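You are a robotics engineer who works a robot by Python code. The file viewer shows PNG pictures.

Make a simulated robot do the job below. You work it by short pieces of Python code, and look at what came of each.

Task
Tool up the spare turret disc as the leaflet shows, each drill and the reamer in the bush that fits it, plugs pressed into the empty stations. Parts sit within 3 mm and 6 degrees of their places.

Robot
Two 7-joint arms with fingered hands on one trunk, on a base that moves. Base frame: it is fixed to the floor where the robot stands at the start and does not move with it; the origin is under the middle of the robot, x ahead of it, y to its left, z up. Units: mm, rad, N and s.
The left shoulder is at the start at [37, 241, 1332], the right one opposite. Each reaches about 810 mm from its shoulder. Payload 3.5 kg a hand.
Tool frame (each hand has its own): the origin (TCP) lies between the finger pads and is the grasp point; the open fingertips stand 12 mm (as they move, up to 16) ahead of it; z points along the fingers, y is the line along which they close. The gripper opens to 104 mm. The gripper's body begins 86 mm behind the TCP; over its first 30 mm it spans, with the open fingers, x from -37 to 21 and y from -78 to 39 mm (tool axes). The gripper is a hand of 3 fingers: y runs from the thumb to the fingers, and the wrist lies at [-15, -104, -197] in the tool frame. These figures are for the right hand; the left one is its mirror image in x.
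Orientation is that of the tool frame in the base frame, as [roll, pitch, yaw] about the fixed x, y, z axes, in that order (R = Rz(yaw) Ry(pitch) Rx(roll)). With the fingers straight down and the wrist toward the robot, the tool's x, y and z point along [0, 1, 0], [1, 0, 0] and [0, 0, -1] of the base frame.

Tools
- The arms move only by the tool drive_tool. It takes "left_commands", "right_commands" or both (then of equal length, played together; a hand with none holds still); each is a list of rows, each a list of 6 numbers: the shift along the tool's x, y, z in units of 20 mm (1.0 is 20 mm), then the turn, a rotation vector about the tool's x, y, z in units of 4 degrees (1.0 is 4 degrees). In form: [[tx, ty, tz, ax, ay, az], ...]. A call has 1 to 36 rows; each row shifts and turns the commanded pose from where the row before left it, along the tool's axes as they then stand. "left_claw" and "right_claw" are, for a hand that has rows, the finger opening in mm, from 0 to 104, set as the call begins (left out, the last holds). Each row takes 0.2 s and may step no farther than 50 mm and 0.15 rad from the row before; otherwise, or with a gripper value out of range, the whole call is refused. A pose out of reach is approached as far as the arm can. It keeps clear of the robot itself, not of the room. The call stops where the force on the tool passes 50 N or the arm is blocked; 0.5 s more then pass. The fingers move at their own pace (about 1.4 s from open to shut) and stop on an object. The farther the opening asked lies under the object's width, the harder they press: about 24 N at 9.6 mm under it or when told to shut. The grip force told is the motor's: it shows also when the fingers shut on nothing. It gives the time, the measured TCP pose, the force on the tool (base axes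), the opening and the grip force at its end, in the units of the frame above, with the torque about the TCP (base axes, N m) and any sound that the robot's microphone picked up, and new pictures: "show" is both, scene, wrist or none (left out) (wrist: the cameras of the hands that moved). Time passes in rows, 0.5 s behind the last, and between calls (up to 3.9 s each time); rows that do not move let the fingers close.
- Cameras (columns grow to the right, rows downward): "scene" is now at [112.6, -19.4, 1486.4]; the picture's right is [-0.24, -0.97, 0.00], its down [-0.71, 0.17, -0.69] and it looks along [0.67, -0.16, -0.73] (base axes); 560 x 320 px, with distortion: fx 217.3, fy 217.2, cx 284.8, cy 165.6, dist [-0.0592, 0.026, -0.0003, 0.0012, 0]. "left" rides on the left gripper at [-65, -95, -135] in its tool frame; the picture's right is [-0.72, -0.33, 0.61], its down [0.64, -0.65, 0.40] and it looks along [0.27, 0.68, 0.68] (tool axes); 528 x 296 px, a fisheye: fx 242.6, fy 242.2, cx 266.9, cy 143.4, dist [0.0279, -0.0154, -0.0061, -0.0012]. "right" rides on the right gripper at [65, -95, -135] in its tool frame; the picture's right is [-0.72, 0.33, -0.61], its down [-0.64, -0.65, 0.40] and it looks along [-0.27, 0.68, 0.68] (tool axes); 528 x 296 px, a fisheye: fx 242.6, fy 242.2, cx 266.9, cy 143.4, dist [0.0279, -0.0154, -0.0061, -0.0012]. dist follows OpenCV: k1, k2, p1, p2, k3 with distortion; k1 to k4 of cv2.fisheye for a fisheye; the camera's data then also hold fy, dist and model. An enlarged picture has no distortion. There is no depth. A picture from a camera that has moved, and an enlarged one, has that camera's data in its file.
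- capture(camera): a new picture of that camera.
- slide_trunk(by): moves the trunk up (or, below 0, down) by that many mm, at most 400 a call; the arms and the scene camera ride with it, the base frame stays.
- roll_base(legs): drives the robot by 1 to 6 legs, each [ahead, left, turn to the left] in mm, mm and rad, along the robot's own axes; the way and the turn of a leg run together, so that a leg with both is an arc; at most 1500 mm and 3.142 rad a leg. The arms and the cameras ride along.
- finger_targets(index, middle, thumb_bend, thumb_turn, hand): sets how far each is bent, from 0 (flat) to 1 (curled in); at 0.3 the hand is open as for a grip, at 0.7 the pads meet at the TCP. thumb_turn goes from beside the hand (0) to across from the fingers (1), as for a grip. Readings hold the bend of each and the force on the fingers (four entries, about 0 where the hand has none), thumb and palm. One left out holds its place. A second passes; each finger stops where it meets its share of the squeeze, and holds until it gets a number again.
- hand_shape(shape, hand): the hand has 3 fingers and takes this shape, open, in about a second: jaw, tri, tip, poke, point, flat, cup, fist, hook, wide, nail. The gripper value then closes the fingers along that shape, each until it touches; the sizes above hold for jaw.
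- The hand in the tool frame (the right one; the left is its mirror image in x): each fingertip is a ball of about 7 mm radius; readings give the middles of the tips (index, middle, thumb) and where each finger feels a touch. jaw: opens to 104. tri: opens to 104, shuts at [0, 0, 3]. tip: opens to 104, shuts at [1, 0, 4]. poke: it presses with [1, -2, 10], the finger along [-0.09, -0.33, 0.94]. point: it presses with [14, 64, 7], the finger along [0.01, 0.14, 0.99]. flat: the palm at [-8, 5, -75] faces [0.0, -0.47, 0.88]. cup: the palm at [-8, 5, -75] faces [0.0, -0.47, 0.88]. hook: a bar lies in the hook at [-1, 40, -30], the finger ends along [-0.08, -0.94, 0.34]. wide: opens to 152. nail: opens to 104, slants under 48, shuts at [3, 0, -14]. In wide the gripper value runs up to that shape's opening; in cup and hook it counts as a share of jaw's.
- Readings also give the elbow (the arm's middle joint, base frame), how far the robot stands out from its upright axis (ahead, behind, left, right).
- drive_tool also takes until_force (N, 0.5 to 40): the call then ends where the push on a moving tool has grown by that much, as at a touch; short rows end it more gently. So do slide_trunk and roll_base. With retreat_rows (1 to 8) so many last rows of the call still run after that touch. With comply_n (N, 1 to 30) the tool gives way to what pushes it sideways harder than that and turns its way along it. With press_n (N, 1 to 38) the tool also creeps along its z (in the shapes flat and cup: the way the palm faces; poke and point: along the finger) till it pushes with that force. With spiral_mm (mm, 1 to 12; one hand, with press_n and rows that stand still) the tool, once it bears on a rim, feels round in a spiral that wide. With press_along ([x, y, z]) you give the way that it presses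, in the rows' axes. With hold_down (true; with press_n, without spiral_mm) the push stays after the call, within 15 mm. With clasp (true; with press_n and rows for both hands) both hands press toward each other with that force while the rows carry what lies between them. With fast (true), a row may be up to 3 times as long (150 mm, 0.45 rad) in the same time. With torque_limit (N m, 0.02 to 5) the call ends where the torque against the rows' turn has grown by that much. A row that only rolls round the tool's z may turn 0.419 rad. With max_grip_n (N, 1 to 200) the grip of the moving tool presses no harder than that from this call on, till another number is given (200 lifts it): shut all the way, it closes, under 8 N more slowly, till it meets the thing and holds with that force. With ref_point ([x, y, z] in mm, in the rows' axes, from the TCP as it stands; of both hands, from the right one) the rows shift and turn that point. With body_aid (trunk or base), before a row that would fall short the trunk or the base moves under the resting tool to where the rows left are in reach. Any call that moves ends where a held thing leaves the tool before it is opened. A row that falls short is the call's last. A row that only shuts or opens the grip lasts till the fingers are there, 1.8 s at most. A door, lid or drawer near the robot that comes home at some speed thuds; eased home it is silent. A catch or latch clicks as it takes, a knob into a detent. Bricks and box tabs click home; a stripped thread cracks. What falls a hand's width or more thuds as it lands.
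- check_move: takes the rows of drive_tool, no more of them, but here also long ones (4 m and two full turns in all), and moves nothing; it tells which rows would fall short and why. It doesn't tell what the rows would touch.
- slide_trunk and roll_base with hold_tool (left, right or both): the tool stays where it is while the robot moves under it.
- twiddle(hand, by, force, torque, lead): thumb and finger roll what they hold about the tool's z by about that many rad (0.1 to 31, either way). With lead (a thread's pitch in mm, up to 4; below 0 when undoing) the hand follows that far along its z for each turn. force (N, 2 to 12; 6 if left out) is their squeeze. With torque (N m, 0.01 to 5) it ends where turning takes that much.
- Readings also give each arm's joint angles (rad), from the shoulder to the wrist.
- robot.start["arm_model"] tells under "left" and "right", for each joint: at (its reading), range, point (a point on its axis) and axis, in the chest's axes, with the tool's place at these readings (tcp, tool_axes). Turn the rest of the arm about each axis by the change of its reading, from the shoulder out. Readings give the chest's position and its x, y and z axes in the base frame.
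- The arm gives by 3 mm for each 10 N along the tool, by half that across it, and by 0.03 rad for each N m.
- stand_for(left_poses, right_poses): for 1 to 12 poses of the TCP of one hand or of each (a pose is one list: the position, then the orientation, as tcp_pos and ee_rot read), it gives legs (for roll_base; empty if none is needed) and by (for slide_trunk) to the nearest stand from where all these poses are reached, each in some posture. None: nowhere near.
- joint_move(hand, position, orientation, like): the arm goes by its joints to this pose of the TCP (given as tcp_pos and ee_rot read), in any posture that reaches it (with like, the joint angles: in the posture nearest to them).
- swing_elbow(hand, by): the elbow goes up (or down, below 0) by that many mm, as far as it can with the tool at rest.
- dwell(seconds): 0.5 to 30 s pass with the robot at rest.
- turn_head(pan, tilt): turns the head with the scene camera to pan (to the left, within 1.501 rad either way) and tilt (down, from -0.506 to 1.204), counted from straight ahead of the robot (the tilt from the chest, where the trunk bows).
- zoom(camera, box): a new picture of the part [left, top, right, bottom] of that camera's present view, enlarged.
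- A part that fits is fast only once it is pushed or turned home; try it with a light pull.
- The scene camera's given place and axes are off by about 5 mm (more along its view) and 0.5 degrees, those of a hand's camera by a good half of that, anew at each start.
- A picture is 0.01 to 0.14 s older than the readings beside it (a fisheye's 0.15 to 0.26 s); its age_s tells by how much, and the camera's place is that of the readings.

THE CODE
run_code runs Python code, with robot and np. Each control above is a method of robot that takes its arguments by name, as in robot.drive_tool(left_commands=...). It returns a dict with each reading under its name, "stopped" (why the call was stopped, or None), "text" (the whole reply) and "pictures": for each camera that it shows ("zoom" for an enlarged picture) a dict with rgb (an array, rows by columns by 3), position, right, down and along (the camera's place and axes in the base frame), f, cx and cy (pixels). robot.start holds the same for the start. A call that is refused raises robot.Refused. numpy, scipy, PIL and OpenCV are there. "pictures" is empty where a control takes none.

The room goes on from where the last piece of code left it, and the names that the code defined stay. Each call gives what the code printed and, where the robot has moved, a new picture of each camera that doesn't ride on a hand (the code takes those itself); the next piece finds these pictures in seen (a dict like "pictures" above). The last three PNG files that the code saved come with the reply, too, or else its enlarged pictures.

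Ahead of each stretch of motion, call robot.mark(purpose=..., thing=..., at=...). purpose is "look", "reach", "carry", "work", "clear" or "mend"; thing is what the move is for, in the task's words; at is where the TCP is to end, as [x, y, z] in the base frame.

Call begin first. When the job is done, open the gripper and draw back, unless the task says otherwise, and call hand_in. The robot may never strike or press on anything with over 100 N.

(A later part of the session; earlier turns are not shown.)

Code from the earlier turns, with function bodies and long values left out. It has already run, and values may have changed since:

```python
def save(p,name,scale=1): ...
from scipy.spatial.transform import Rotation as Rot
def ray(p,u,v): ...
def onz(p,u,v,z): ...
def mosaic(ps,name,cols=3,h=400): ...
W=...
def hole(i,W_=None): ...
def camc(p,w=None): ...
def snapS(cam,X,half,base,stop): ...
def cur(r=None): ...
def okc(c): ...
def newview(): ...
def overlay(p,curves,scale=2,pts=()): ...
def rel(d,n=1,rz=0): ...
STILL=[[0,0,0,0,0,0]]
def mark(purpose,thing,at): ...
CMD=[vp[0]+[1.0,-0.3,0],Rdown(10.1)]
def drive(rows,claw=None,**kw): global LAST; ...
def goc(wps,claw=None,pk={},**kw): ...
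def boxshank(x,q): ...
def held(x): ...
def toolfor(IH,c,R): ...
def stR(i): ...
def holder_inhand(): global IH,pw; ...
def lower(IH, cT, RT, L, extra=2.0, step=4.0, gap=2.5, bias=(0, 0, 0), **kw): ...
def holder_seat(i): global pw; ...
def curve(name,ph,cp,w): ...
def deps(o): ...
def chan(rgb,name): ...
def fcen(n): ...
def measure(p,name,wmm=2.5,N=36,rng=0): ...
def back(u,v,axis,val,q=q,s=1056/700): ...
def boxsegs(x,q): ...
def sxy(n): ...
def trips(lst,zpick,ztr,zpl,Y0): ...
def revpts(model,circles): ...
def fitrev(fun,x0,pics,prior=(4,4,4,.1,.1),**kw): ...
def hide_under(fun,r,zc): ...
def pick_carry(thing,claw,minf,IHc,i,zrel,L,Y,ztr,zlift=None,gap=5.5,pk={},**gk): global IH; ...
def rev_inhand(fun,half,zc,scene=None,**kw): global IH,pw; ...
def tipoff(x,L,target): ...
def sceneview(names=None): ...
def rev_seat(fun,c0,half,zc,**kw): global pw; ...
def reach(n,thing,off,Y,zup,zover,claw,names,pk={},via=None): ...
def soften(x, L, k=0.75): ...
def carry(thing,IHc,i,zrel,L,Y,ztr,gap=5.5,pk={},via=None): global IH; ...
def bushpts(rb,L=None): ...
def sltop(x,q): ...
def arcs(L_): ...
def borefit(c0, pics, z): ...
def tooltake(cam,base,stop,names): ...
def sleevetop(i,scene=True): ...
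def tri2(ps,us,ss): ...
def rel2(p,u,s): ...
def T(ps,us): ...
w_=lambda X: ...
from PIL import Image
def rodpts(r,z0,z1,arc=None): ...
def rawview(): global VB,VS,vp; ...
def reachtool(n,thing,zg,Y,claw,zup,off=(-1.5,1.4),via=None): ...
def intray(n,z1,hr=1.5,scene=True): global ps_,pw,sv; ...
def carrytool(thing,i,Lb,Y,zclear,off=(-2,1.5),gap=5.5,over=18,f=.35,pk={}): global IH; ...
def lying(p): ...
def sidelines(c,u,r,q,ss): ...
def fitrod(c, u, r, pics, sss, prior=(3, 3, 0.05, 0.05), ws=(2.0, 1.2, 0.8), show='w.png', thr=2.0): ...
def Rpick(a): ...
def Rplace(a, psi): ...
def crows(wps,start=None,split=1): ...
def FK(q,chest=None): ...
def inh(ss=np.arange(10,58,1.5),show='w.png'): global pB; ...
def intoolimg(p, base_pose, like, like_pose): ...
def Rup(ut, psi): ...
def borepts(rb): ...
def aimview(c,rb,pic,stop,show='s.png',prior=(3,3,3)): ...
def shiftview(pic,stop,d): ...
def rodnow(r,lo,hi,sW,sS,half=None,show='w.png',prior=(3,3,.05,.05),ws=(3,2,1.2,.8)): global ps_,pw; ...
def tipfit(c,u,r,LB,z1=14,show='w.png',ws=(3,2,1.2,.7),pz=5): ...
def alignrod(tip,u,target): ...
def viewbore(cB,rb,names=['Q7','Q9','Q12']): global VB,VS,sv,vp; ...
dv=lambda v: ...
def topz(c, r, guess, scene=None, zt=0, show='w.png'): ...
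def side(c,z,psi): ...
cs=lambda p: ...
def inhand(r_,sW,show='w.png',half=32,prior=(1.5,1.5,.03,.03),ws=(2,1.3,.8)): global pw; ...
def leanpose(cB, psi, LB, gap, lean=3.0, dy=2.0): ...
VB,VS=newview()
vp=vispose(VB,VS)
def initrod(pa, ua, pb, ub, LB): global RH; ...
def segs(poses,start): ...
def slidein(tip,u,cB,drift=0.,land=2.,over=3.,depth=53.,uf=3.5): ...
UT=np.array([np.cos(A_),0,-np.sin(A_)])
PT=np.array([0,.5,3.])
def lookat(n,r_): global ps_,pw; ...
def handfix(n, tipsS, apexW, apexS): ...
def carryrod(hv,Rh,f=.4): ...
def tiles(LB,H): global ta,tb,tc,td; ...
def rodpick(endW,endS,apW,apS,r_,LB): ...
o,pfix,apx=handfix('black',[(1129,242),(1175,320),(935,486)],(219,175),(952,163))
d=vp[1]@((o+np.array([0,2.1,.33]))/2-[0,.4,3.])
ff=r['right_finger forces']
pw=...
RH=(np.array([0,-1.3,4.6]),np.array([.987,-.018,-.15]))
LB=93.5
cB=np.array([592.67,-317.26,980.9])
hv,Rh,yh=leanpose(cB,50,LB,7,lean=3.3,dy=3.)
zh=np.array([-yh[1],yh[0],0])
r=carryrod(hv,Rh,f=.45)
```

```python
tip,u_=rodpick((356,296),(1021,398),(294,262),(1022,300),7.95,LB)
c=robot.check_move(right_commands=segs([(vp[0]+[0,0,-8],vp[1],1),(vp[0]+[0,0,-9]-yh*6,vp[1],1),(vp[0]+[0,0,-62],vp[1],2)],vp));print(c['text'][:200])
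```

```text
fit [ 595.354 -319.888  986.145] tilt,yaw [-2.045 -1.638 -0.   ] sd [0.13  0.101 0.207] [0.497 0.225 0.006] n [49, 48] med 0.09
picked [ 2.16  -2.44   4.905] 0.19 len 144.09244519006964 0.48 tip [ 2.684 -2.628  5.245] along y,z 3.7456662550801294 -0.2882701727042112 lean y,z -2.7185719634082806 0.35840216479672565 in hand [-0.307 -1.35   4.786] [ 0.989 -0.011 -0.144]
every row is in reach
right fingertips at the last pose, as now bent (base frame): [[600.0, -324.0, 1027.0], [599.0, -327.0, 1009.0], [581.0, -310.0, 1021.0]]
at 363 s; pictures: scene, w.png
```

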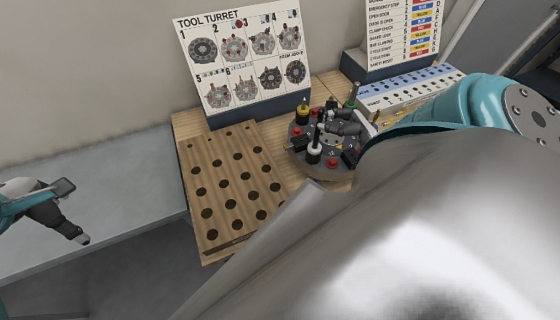

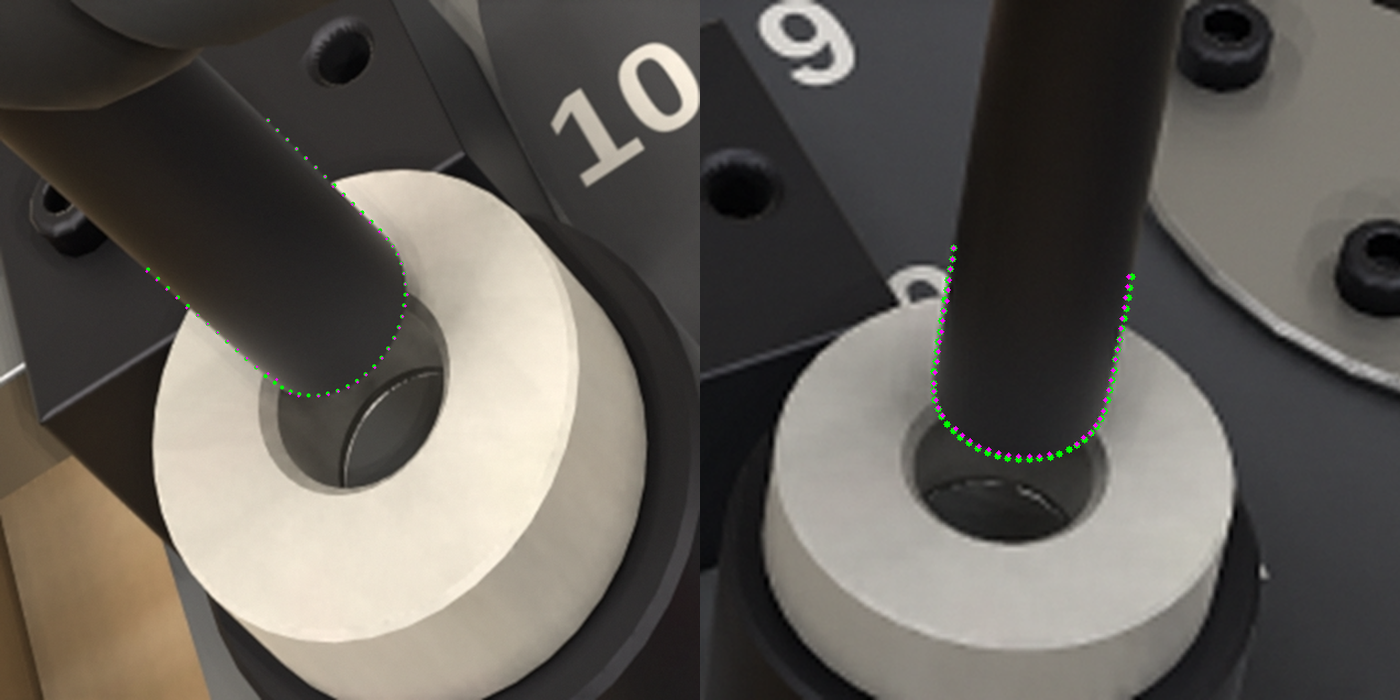

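```python
r=slidein(tip,u_,cB,drift=0.,land=1.4,over=2.5,depth=54)
sv=sceneview(['Q7','Q9','Q12']);ps_=snapS('scene',cB+[0,0,50],70,*sv);save(ps_,'a.png',3)
```

```text
t 368.2 stop: stopped in row 21 (right hand): the force on the tool changed by as much as was asked; the commanded pose now lies on the row's line, as far along as the tool got | tcp [ 589.8 -322.1 1025.1] yaw -40.10 tilt [36.465 43.429] F [0.8, -0.2, -0.3] T [-0.02, 0.02, 0.02] gap 7.6 grip 20.3 
   ff [12.5, 7.0, 0.1, 0.1, 19.4, 0.1] tips [[6.6, 11.1, 3.6], [-12.0, 11.4, 4.3], [1.0, -12.5, 3.2]] q [-1.045, 0.515, 0.391, 1.988, 0.649, 0.41, 1.529] chest 1343.8
   >> right joints allow a turn about the tool's z of: [3.491, -6.109]
   >> stopped in row 21 (right hand): the force on the tool changed by as much as was asked; the commanded pose now lies on the row's line, as far along as the tool got
end of tool at depth 52.3545014011263 [[6.4, 7.5, 4.7], [-11.4, 6.8, 5.1], [0.3, -9.1, 4.4]]
{'Q7': (25, 0.05), 'Q9': (20, 0.05), 'Q12': (28, 0.03)}
at 368 s; pictures: scene, a.png
```

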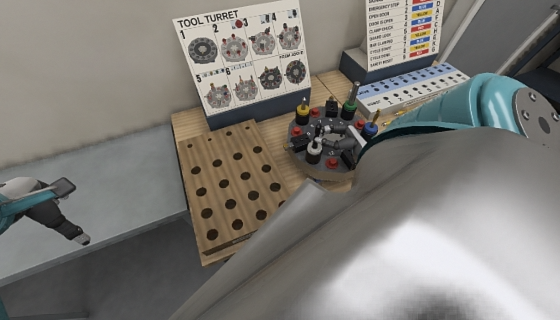

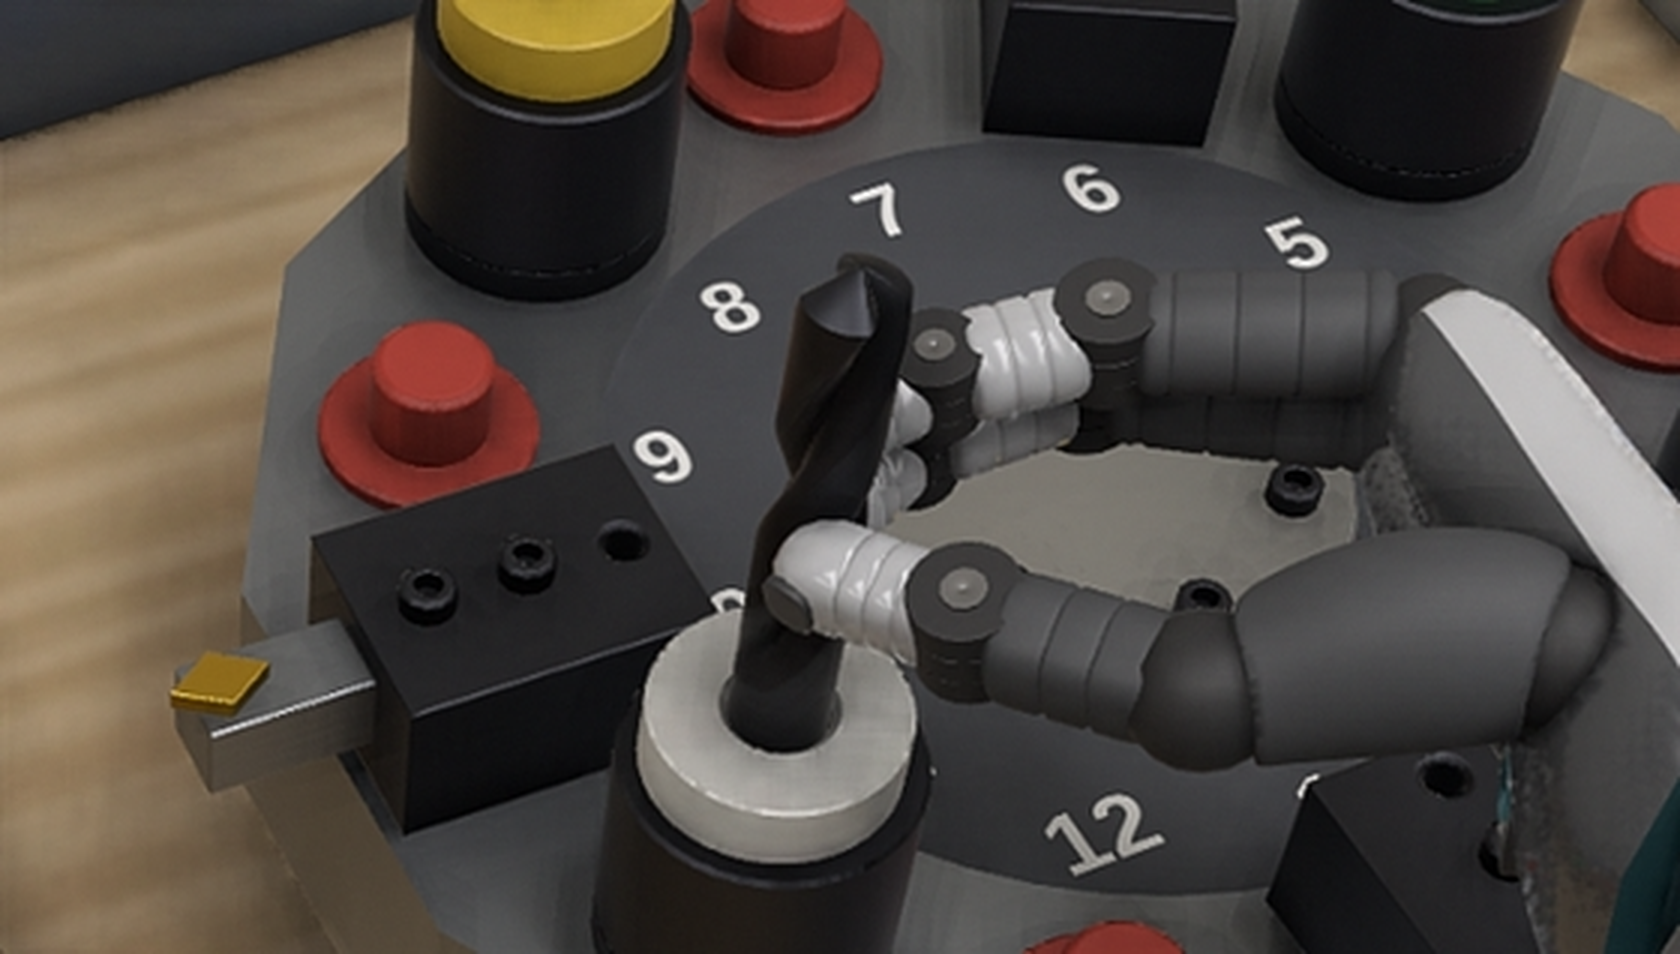

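```python
mark('clear','black drill',cur()[0]-zh*50);r=drive(STILL*1,claw=46,max_grip_n=200)
p_,R_=cur();CMD[0]=p_.copy();CMD[1]=R_.copy()
for tgt,dpsi in [((450,-450,1080),0),((470,-440,1075),0),((470,-440,1075),-15),((480,-420,1060),0),((450,-470,1060),-15)]:
    R2=Rot.from_euler('z',dpsi,degrees=True).as_matrix()@R_
    c=robot.check_move(right_commands=crows([(p_-zh*45+[0,0,5],R_),(tgt,R2)]));print(tgt,dpsi,okc(c),'' if okc(c) else c['text'][:160])
```

```text
t 369.7 stop: None | tcp [ 589.8 -322.1 1024.9] yaw -40.05 tilt [36.416 43.471] F [-0.2, -0.4, -1.1] T [-0.03, 0.04, 0.03] gap 43.3 grip 0.0 
   ff [0.0, 0.1, 0.0, 0.1, 0.0, 0.1] tips [[5.7, 29.8, 4.1], [-11.4, 29.6, 4.0], [0.1, -31.4, 3.6]] q [-1.045, 0.515, 0.391, 1.988, 0.649, 0.41, 1.529] chest 1343.8
   >> right joints allow a turn about the tool's z of: [3.491, -6.109]
(450, -450, 1080) 0 True 
(470, -440, 1075) 0 True 
(470, -440, 1075) -15 True 
(480, -420, 1060) 0 True 
(450, -470, 1060) -15 True
at 370 s; pictures: scene
```

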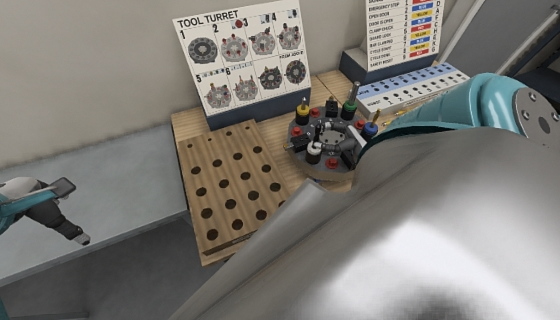

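```python
R2=Rot.from_euler('z',-12,degrees=True).as_matrix()@R_;tgt=np.array([445,-452,1088.]);mark('clear','black drill',tgt)
r=goc([(p_-zh*50+[0,0,6],R_),(tgt,R2)],claw=80,pk=dict(blend=20,acc=9,vmax=34))
sv=sceneview(['Q4','Q7','Q9','Q12']);VB,VS=newview();save(VB,'b.png',2)
pS=snapS('scene',np.array([W['dx'],W['dy'],975.]),150,*sv);save(pS,'a.png',3)
```

```text
11 rows
t 372.0 stop: None | tcp [ 444.4 -452.  1090.2] yaw -51.95 tilt [44.615 34.987] F [-1.0, -0.4, -0.3] T [0.0, 0.0, 0.01] gap 81.8 grip 0.1 
   ff [0.1, 0.0, 0.0, 0.1, 0.1, 0.0] tips [[6.4, 47.1, 3.5], [-11.2, 46.8, 3.6], [0.7, -47.8, 3.4]] q [-1.157, -0.068, 0.993, 1.948, -0.368, 0.74, 2.641] chest 1344.5
   >> right joints allow a turn about the tool's z of: [0.175, -5.585]
{'Q4': (20, 0.02), 'Q7': (25, 0.03), 'Q9': (20, 0.06), 'Q12': (28, 0.04)}
at 372 s; pictures: scene, b.png, a.png
```

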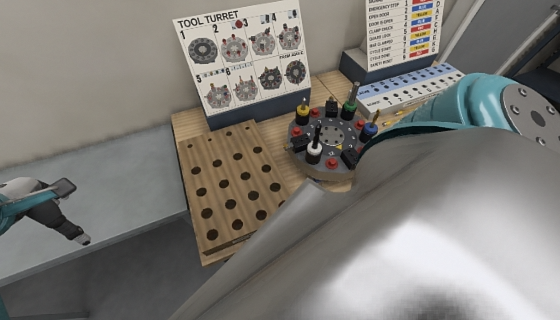

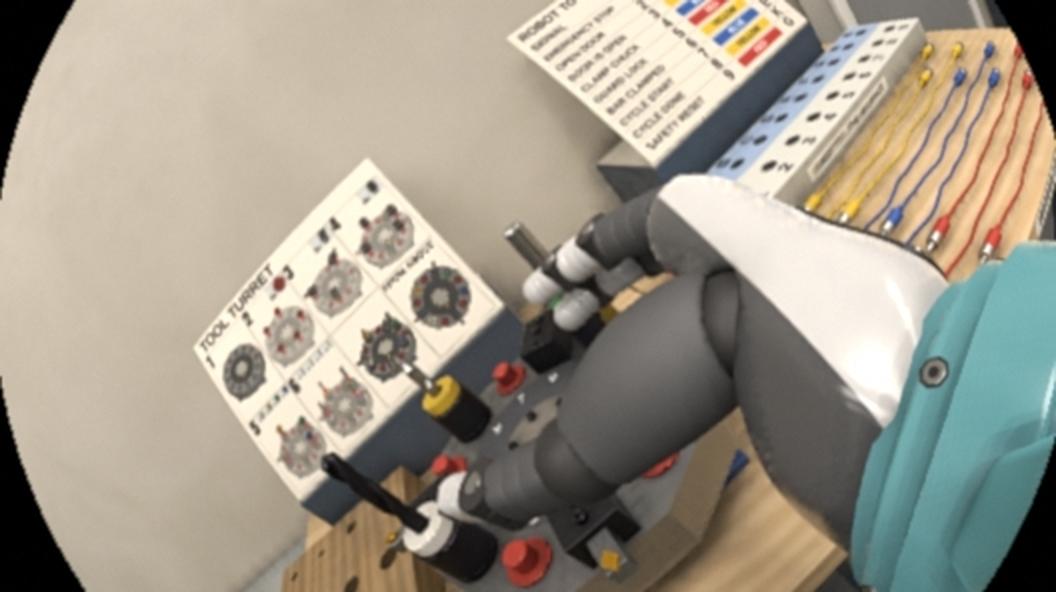

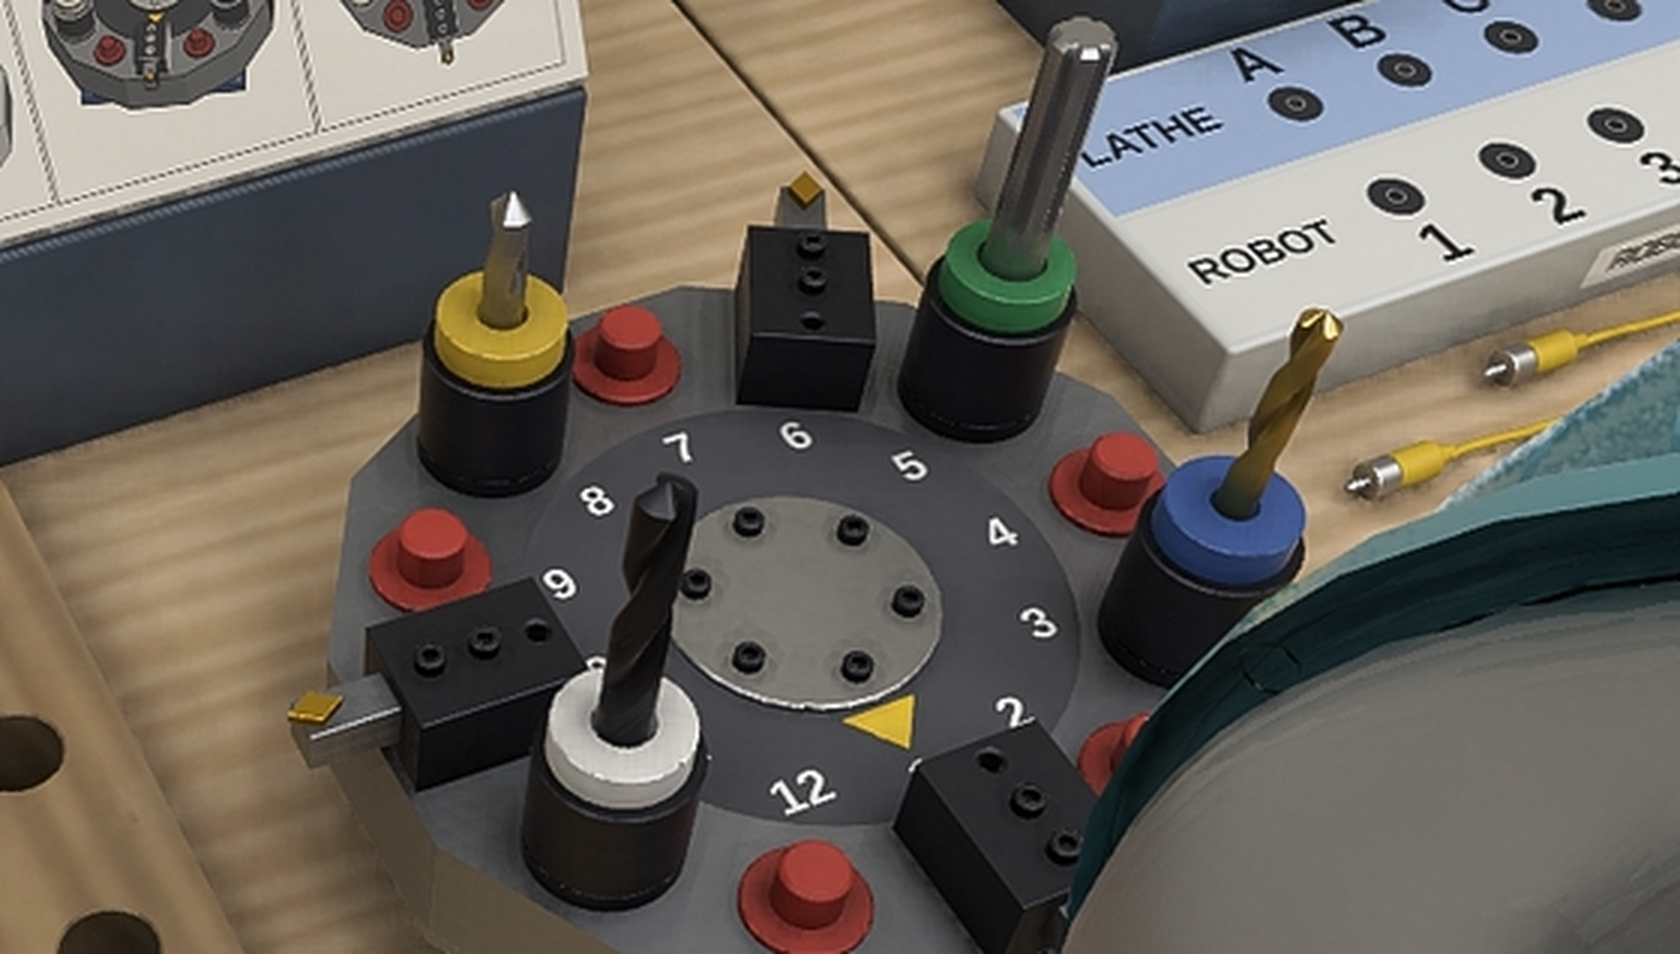

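```python
qS=camc(pS)
for i,rb in [(8,7.2),(11,8.2),(5,10.2),(3,6.2)]:
    c0=np.r_[hole(i)[:2],968.2];p=snapS('scene',c0+[0,0,5],26,*sv)
    x1=fitrev(arcs([(25,-1,-70,40),(24,0,-70,40)]),np.r_[c0,0,0],[p],prior=(.01,.01,3,.001,.001),ws=(1.,.7,.5),show=None)
    x2=fitrev(arcs([(21,-12.4,-60,40),(20.2,0,110,140),(20.2,0,220,250)]),np.r_[c0+[0,0,13.3],0,0],[p],prior=(.01,.01,3,.001,.001),ws=(1.5,1.,.7,.5),show=None)
    print('   station',i,'sleeve top',round(x1[2],2),'bush top',round(x2[2],2))
for n,i,u,L_ in [('centre',8,(513,192),97.8),('reamer',5,(1082,33),133.3),('gold',3,(1324,312),124.5),('black',11,(664,484),144.)]:
    d=ray(qS,u[0]/3-.33,u[1]/3-.33);o=qS['position'];t=((hole(i)[:2]-o[:2])@d[:2])/(d[:2]@d[:2]);X=o+t*d
    print(n,'top',round(X[2],1),'side offset',round(np.linalg.norm(X[:2]-hole(i)[:2]),1),'bottom',round(X[2]-L_,1))
for i,us in [(6,[(749,338),(874,341)]),(10,[(412,693),(366,629)]),(1,[(912,775),(1036,724)])]:
    P=[onz(qS,u[0]/3,u[1]/3,955.) for u in us];e=P[1]-P[0];rad=hole(i)[:2]-[W['dx'],W['dy']]
    print('holder',i,'edge vs tangent',round(np.degrees(np.arcsin(e[:2]@rad/np.linalg.norm(e[:2])/np.linalg.norm(rad))),1),'width',round(np.linalg.norm(e),1))
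pl=snapS('scene',np.r_[hole(6)[:2],945],45,*sv)
rad=np.r_[(hole(6)[:2]-[W['dx'],W['dy']])/W['RD'],0];cs=[np.array([np.r_[hole(6)[:2],955.]+rad*s for s in np.arange(-35,55,2.)])]
Image.fromarray(overlay(pl,cs,3)).save('a.png')
```

```text
fit [ 750.924 -378.542  967.639] tilt,yaw [-0.008  0.009  0.   ] sd [0.01  0.011 0.117] [0.064 0.065 0.006] n [46] med 0.11
fit [ 750.923 -378.542  980.728] tilt,yaw [-0.004 -0.001 -0.   ] sd [0.01  0.01  0.136] [0.058 0.057 0.006] n [31] med 0.1
   station 8 sleeve top 967.64 bush top 980.73
fit [ 592.656 -317.259  967.681] tilt,yaw [ 0.    -0.001 -0.   ] sd [0.01  0.01  0.125] [0.057 0.057 0.006] n [43] med 0.07
fit [ 592.656 -317.259  980.303] tilt,yaw [-0.002 -0.     0.   ] sd [0.01  0.01  0.188] [0.058 0.057 0.006] n [29] med 0.16
   station 11 sleeve top 967.68 bush top 980.3
fit [ 689.64  -536.809  968.122] tilt,yaw [-0.004  0.007  0.   ] sd [0.01  0.01  0.097] [0.059 0.063 0.006] n [44] med 0.07
fit [ 689.64  -536.809  981.335] tilt,yaw [ 0.002 -0.002 -0.   ] sd [0.01  0.01  0.126] [0.057 0.058 0.006] n [34] med 0.12
   station 5 sleeve top 968.12 bush top 981.34
fit [ 570.326 -523.917  968.102] tilt,yaw [-0.002  0.004 -0.   ] sd [0.01  0.01  0.114] [0.058 0.059 0.006] n [45] med 0.11
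fit [ 570.326 -523.916  980.908] tilt,yaw [ 0.004 -0.     0.   ] sd [0.01  0.01  0.178] [0.059 0.057 0.006] n [30] med 0.13
   station 3 sleeve top 968.1 bush top 980.91
centre top 1027.7 side offset 0.8 bottom 929.9
reamer top 1064.9 side offset 1.3 bottom 931.6
gold top 1054.6 side offset 1.3 bottom 930.1
black top 1072.8 side offset 1.8 bottom 928.8
holder 6 edge vs tangent 4.4 width 41.6
holder 10 edge vs tangent 4.1 width 28.3
holder 1 edge vs tangent -2.0 width 43.7
at 372 s; pictures: a.png
```

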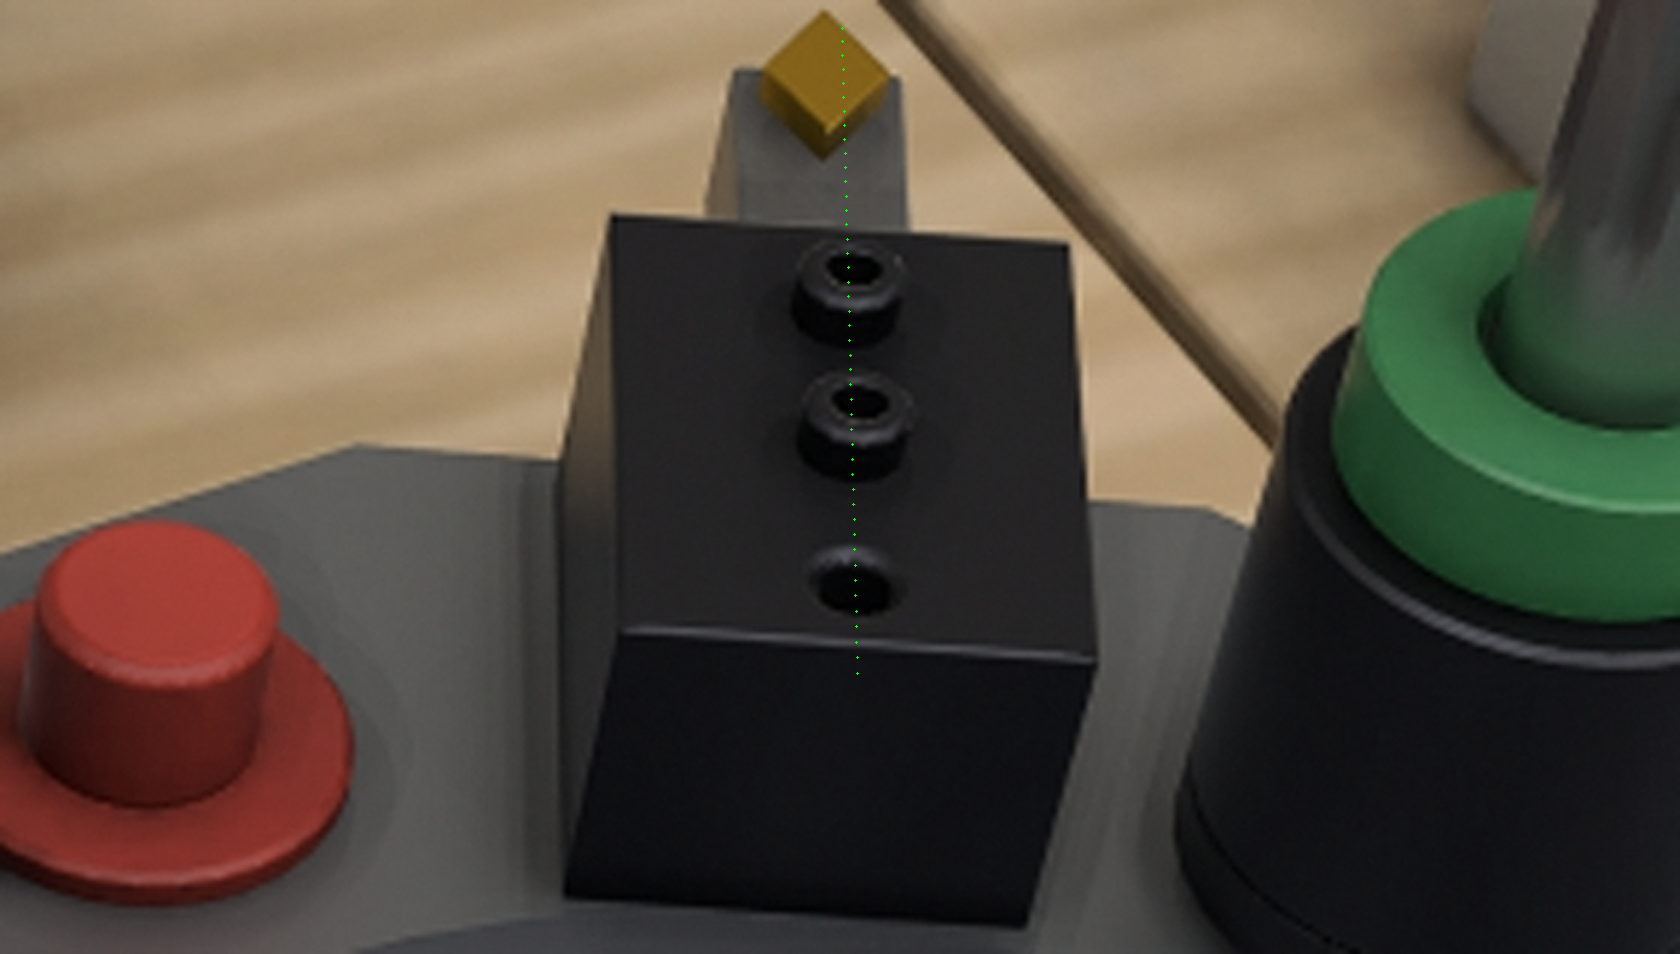

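```python
ql=camc(pl);P=[onz(ql,u[0]/3-.33,u[1]/3-.33,955.) for u in [(618,628),(1097,658),(1068,244),(610,214)]]
ax_=(P[2]+P[3]-P[0]-P[1])/2;cen=np.mean(P,0)
print('holder 6 yaw',np.degrees(np.arcsin(np.cross(rad,ax_/np.linalg.norm(ax_))[2])),'side',np.cross(rad,cen-np.r_[hole(6)[:2],955])[2])
ims=[]
for i in (10,1):
    rad=np.r_[(hole(i)[:2]-[W['dx'],W['dy']])/W['RD'],0];tn=np.cross([0,0,1.],rad);p=snapS('scene',np.r_[hole(i)[:2],950],40,*sv)
    ims.append(overlay(p,[np.array([np.r_[hole(i)[:2],955.]+rad*s+tn*k for s in np.arange(-32,30,2.)]) for k in (-21,0,21)],3))
mosaic(ims,'a.png',cols=2,h=800)
```

```text
holder 6 yaw 0.8047289831287778 side 0.3264108257148044
at 372 s; pictures: a.png
```

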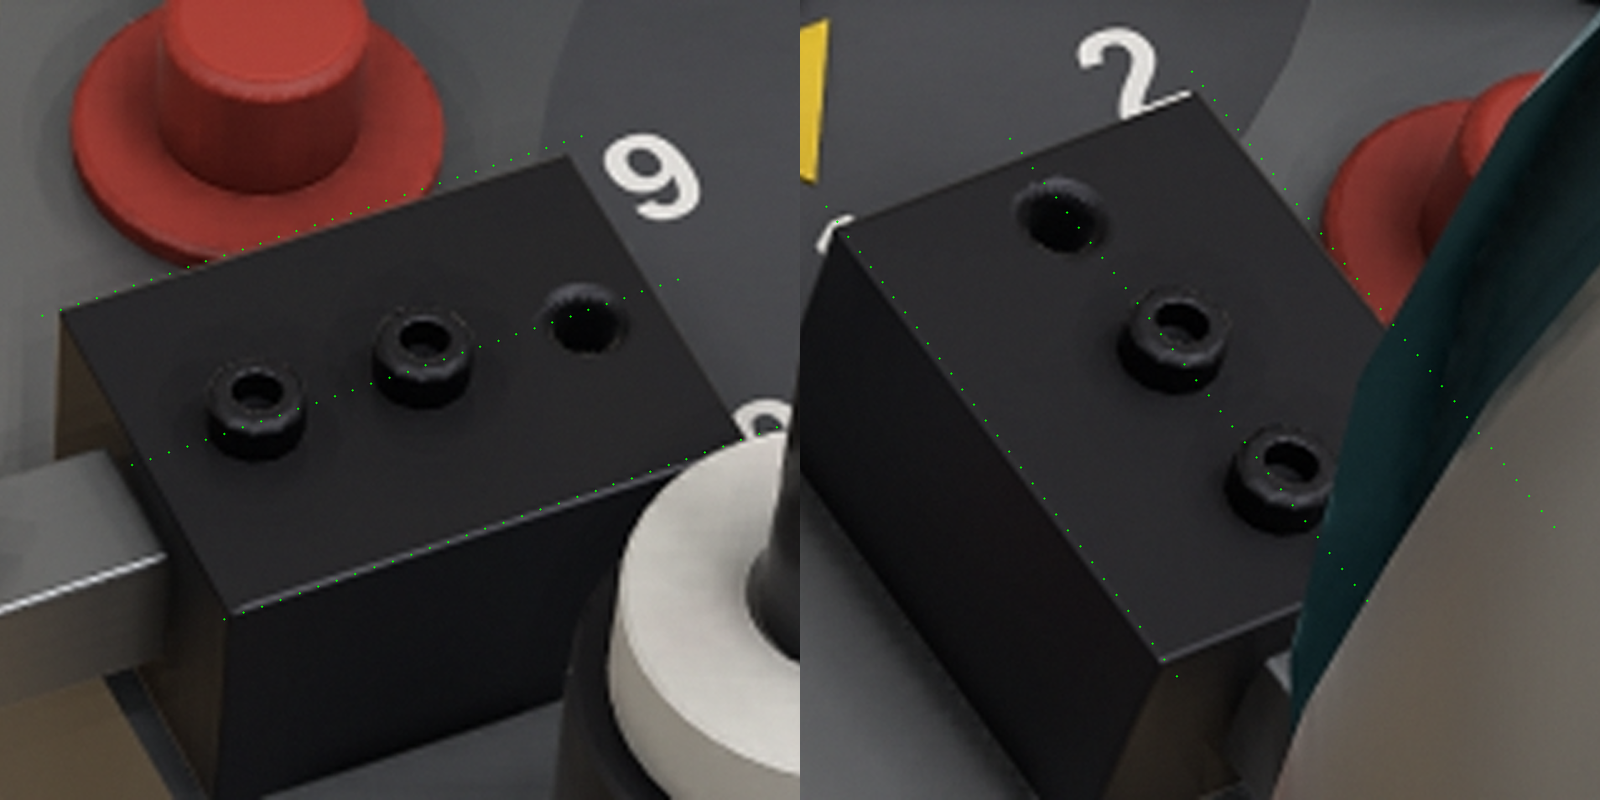

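Request:
hand_in()

```text
Handed in.
```

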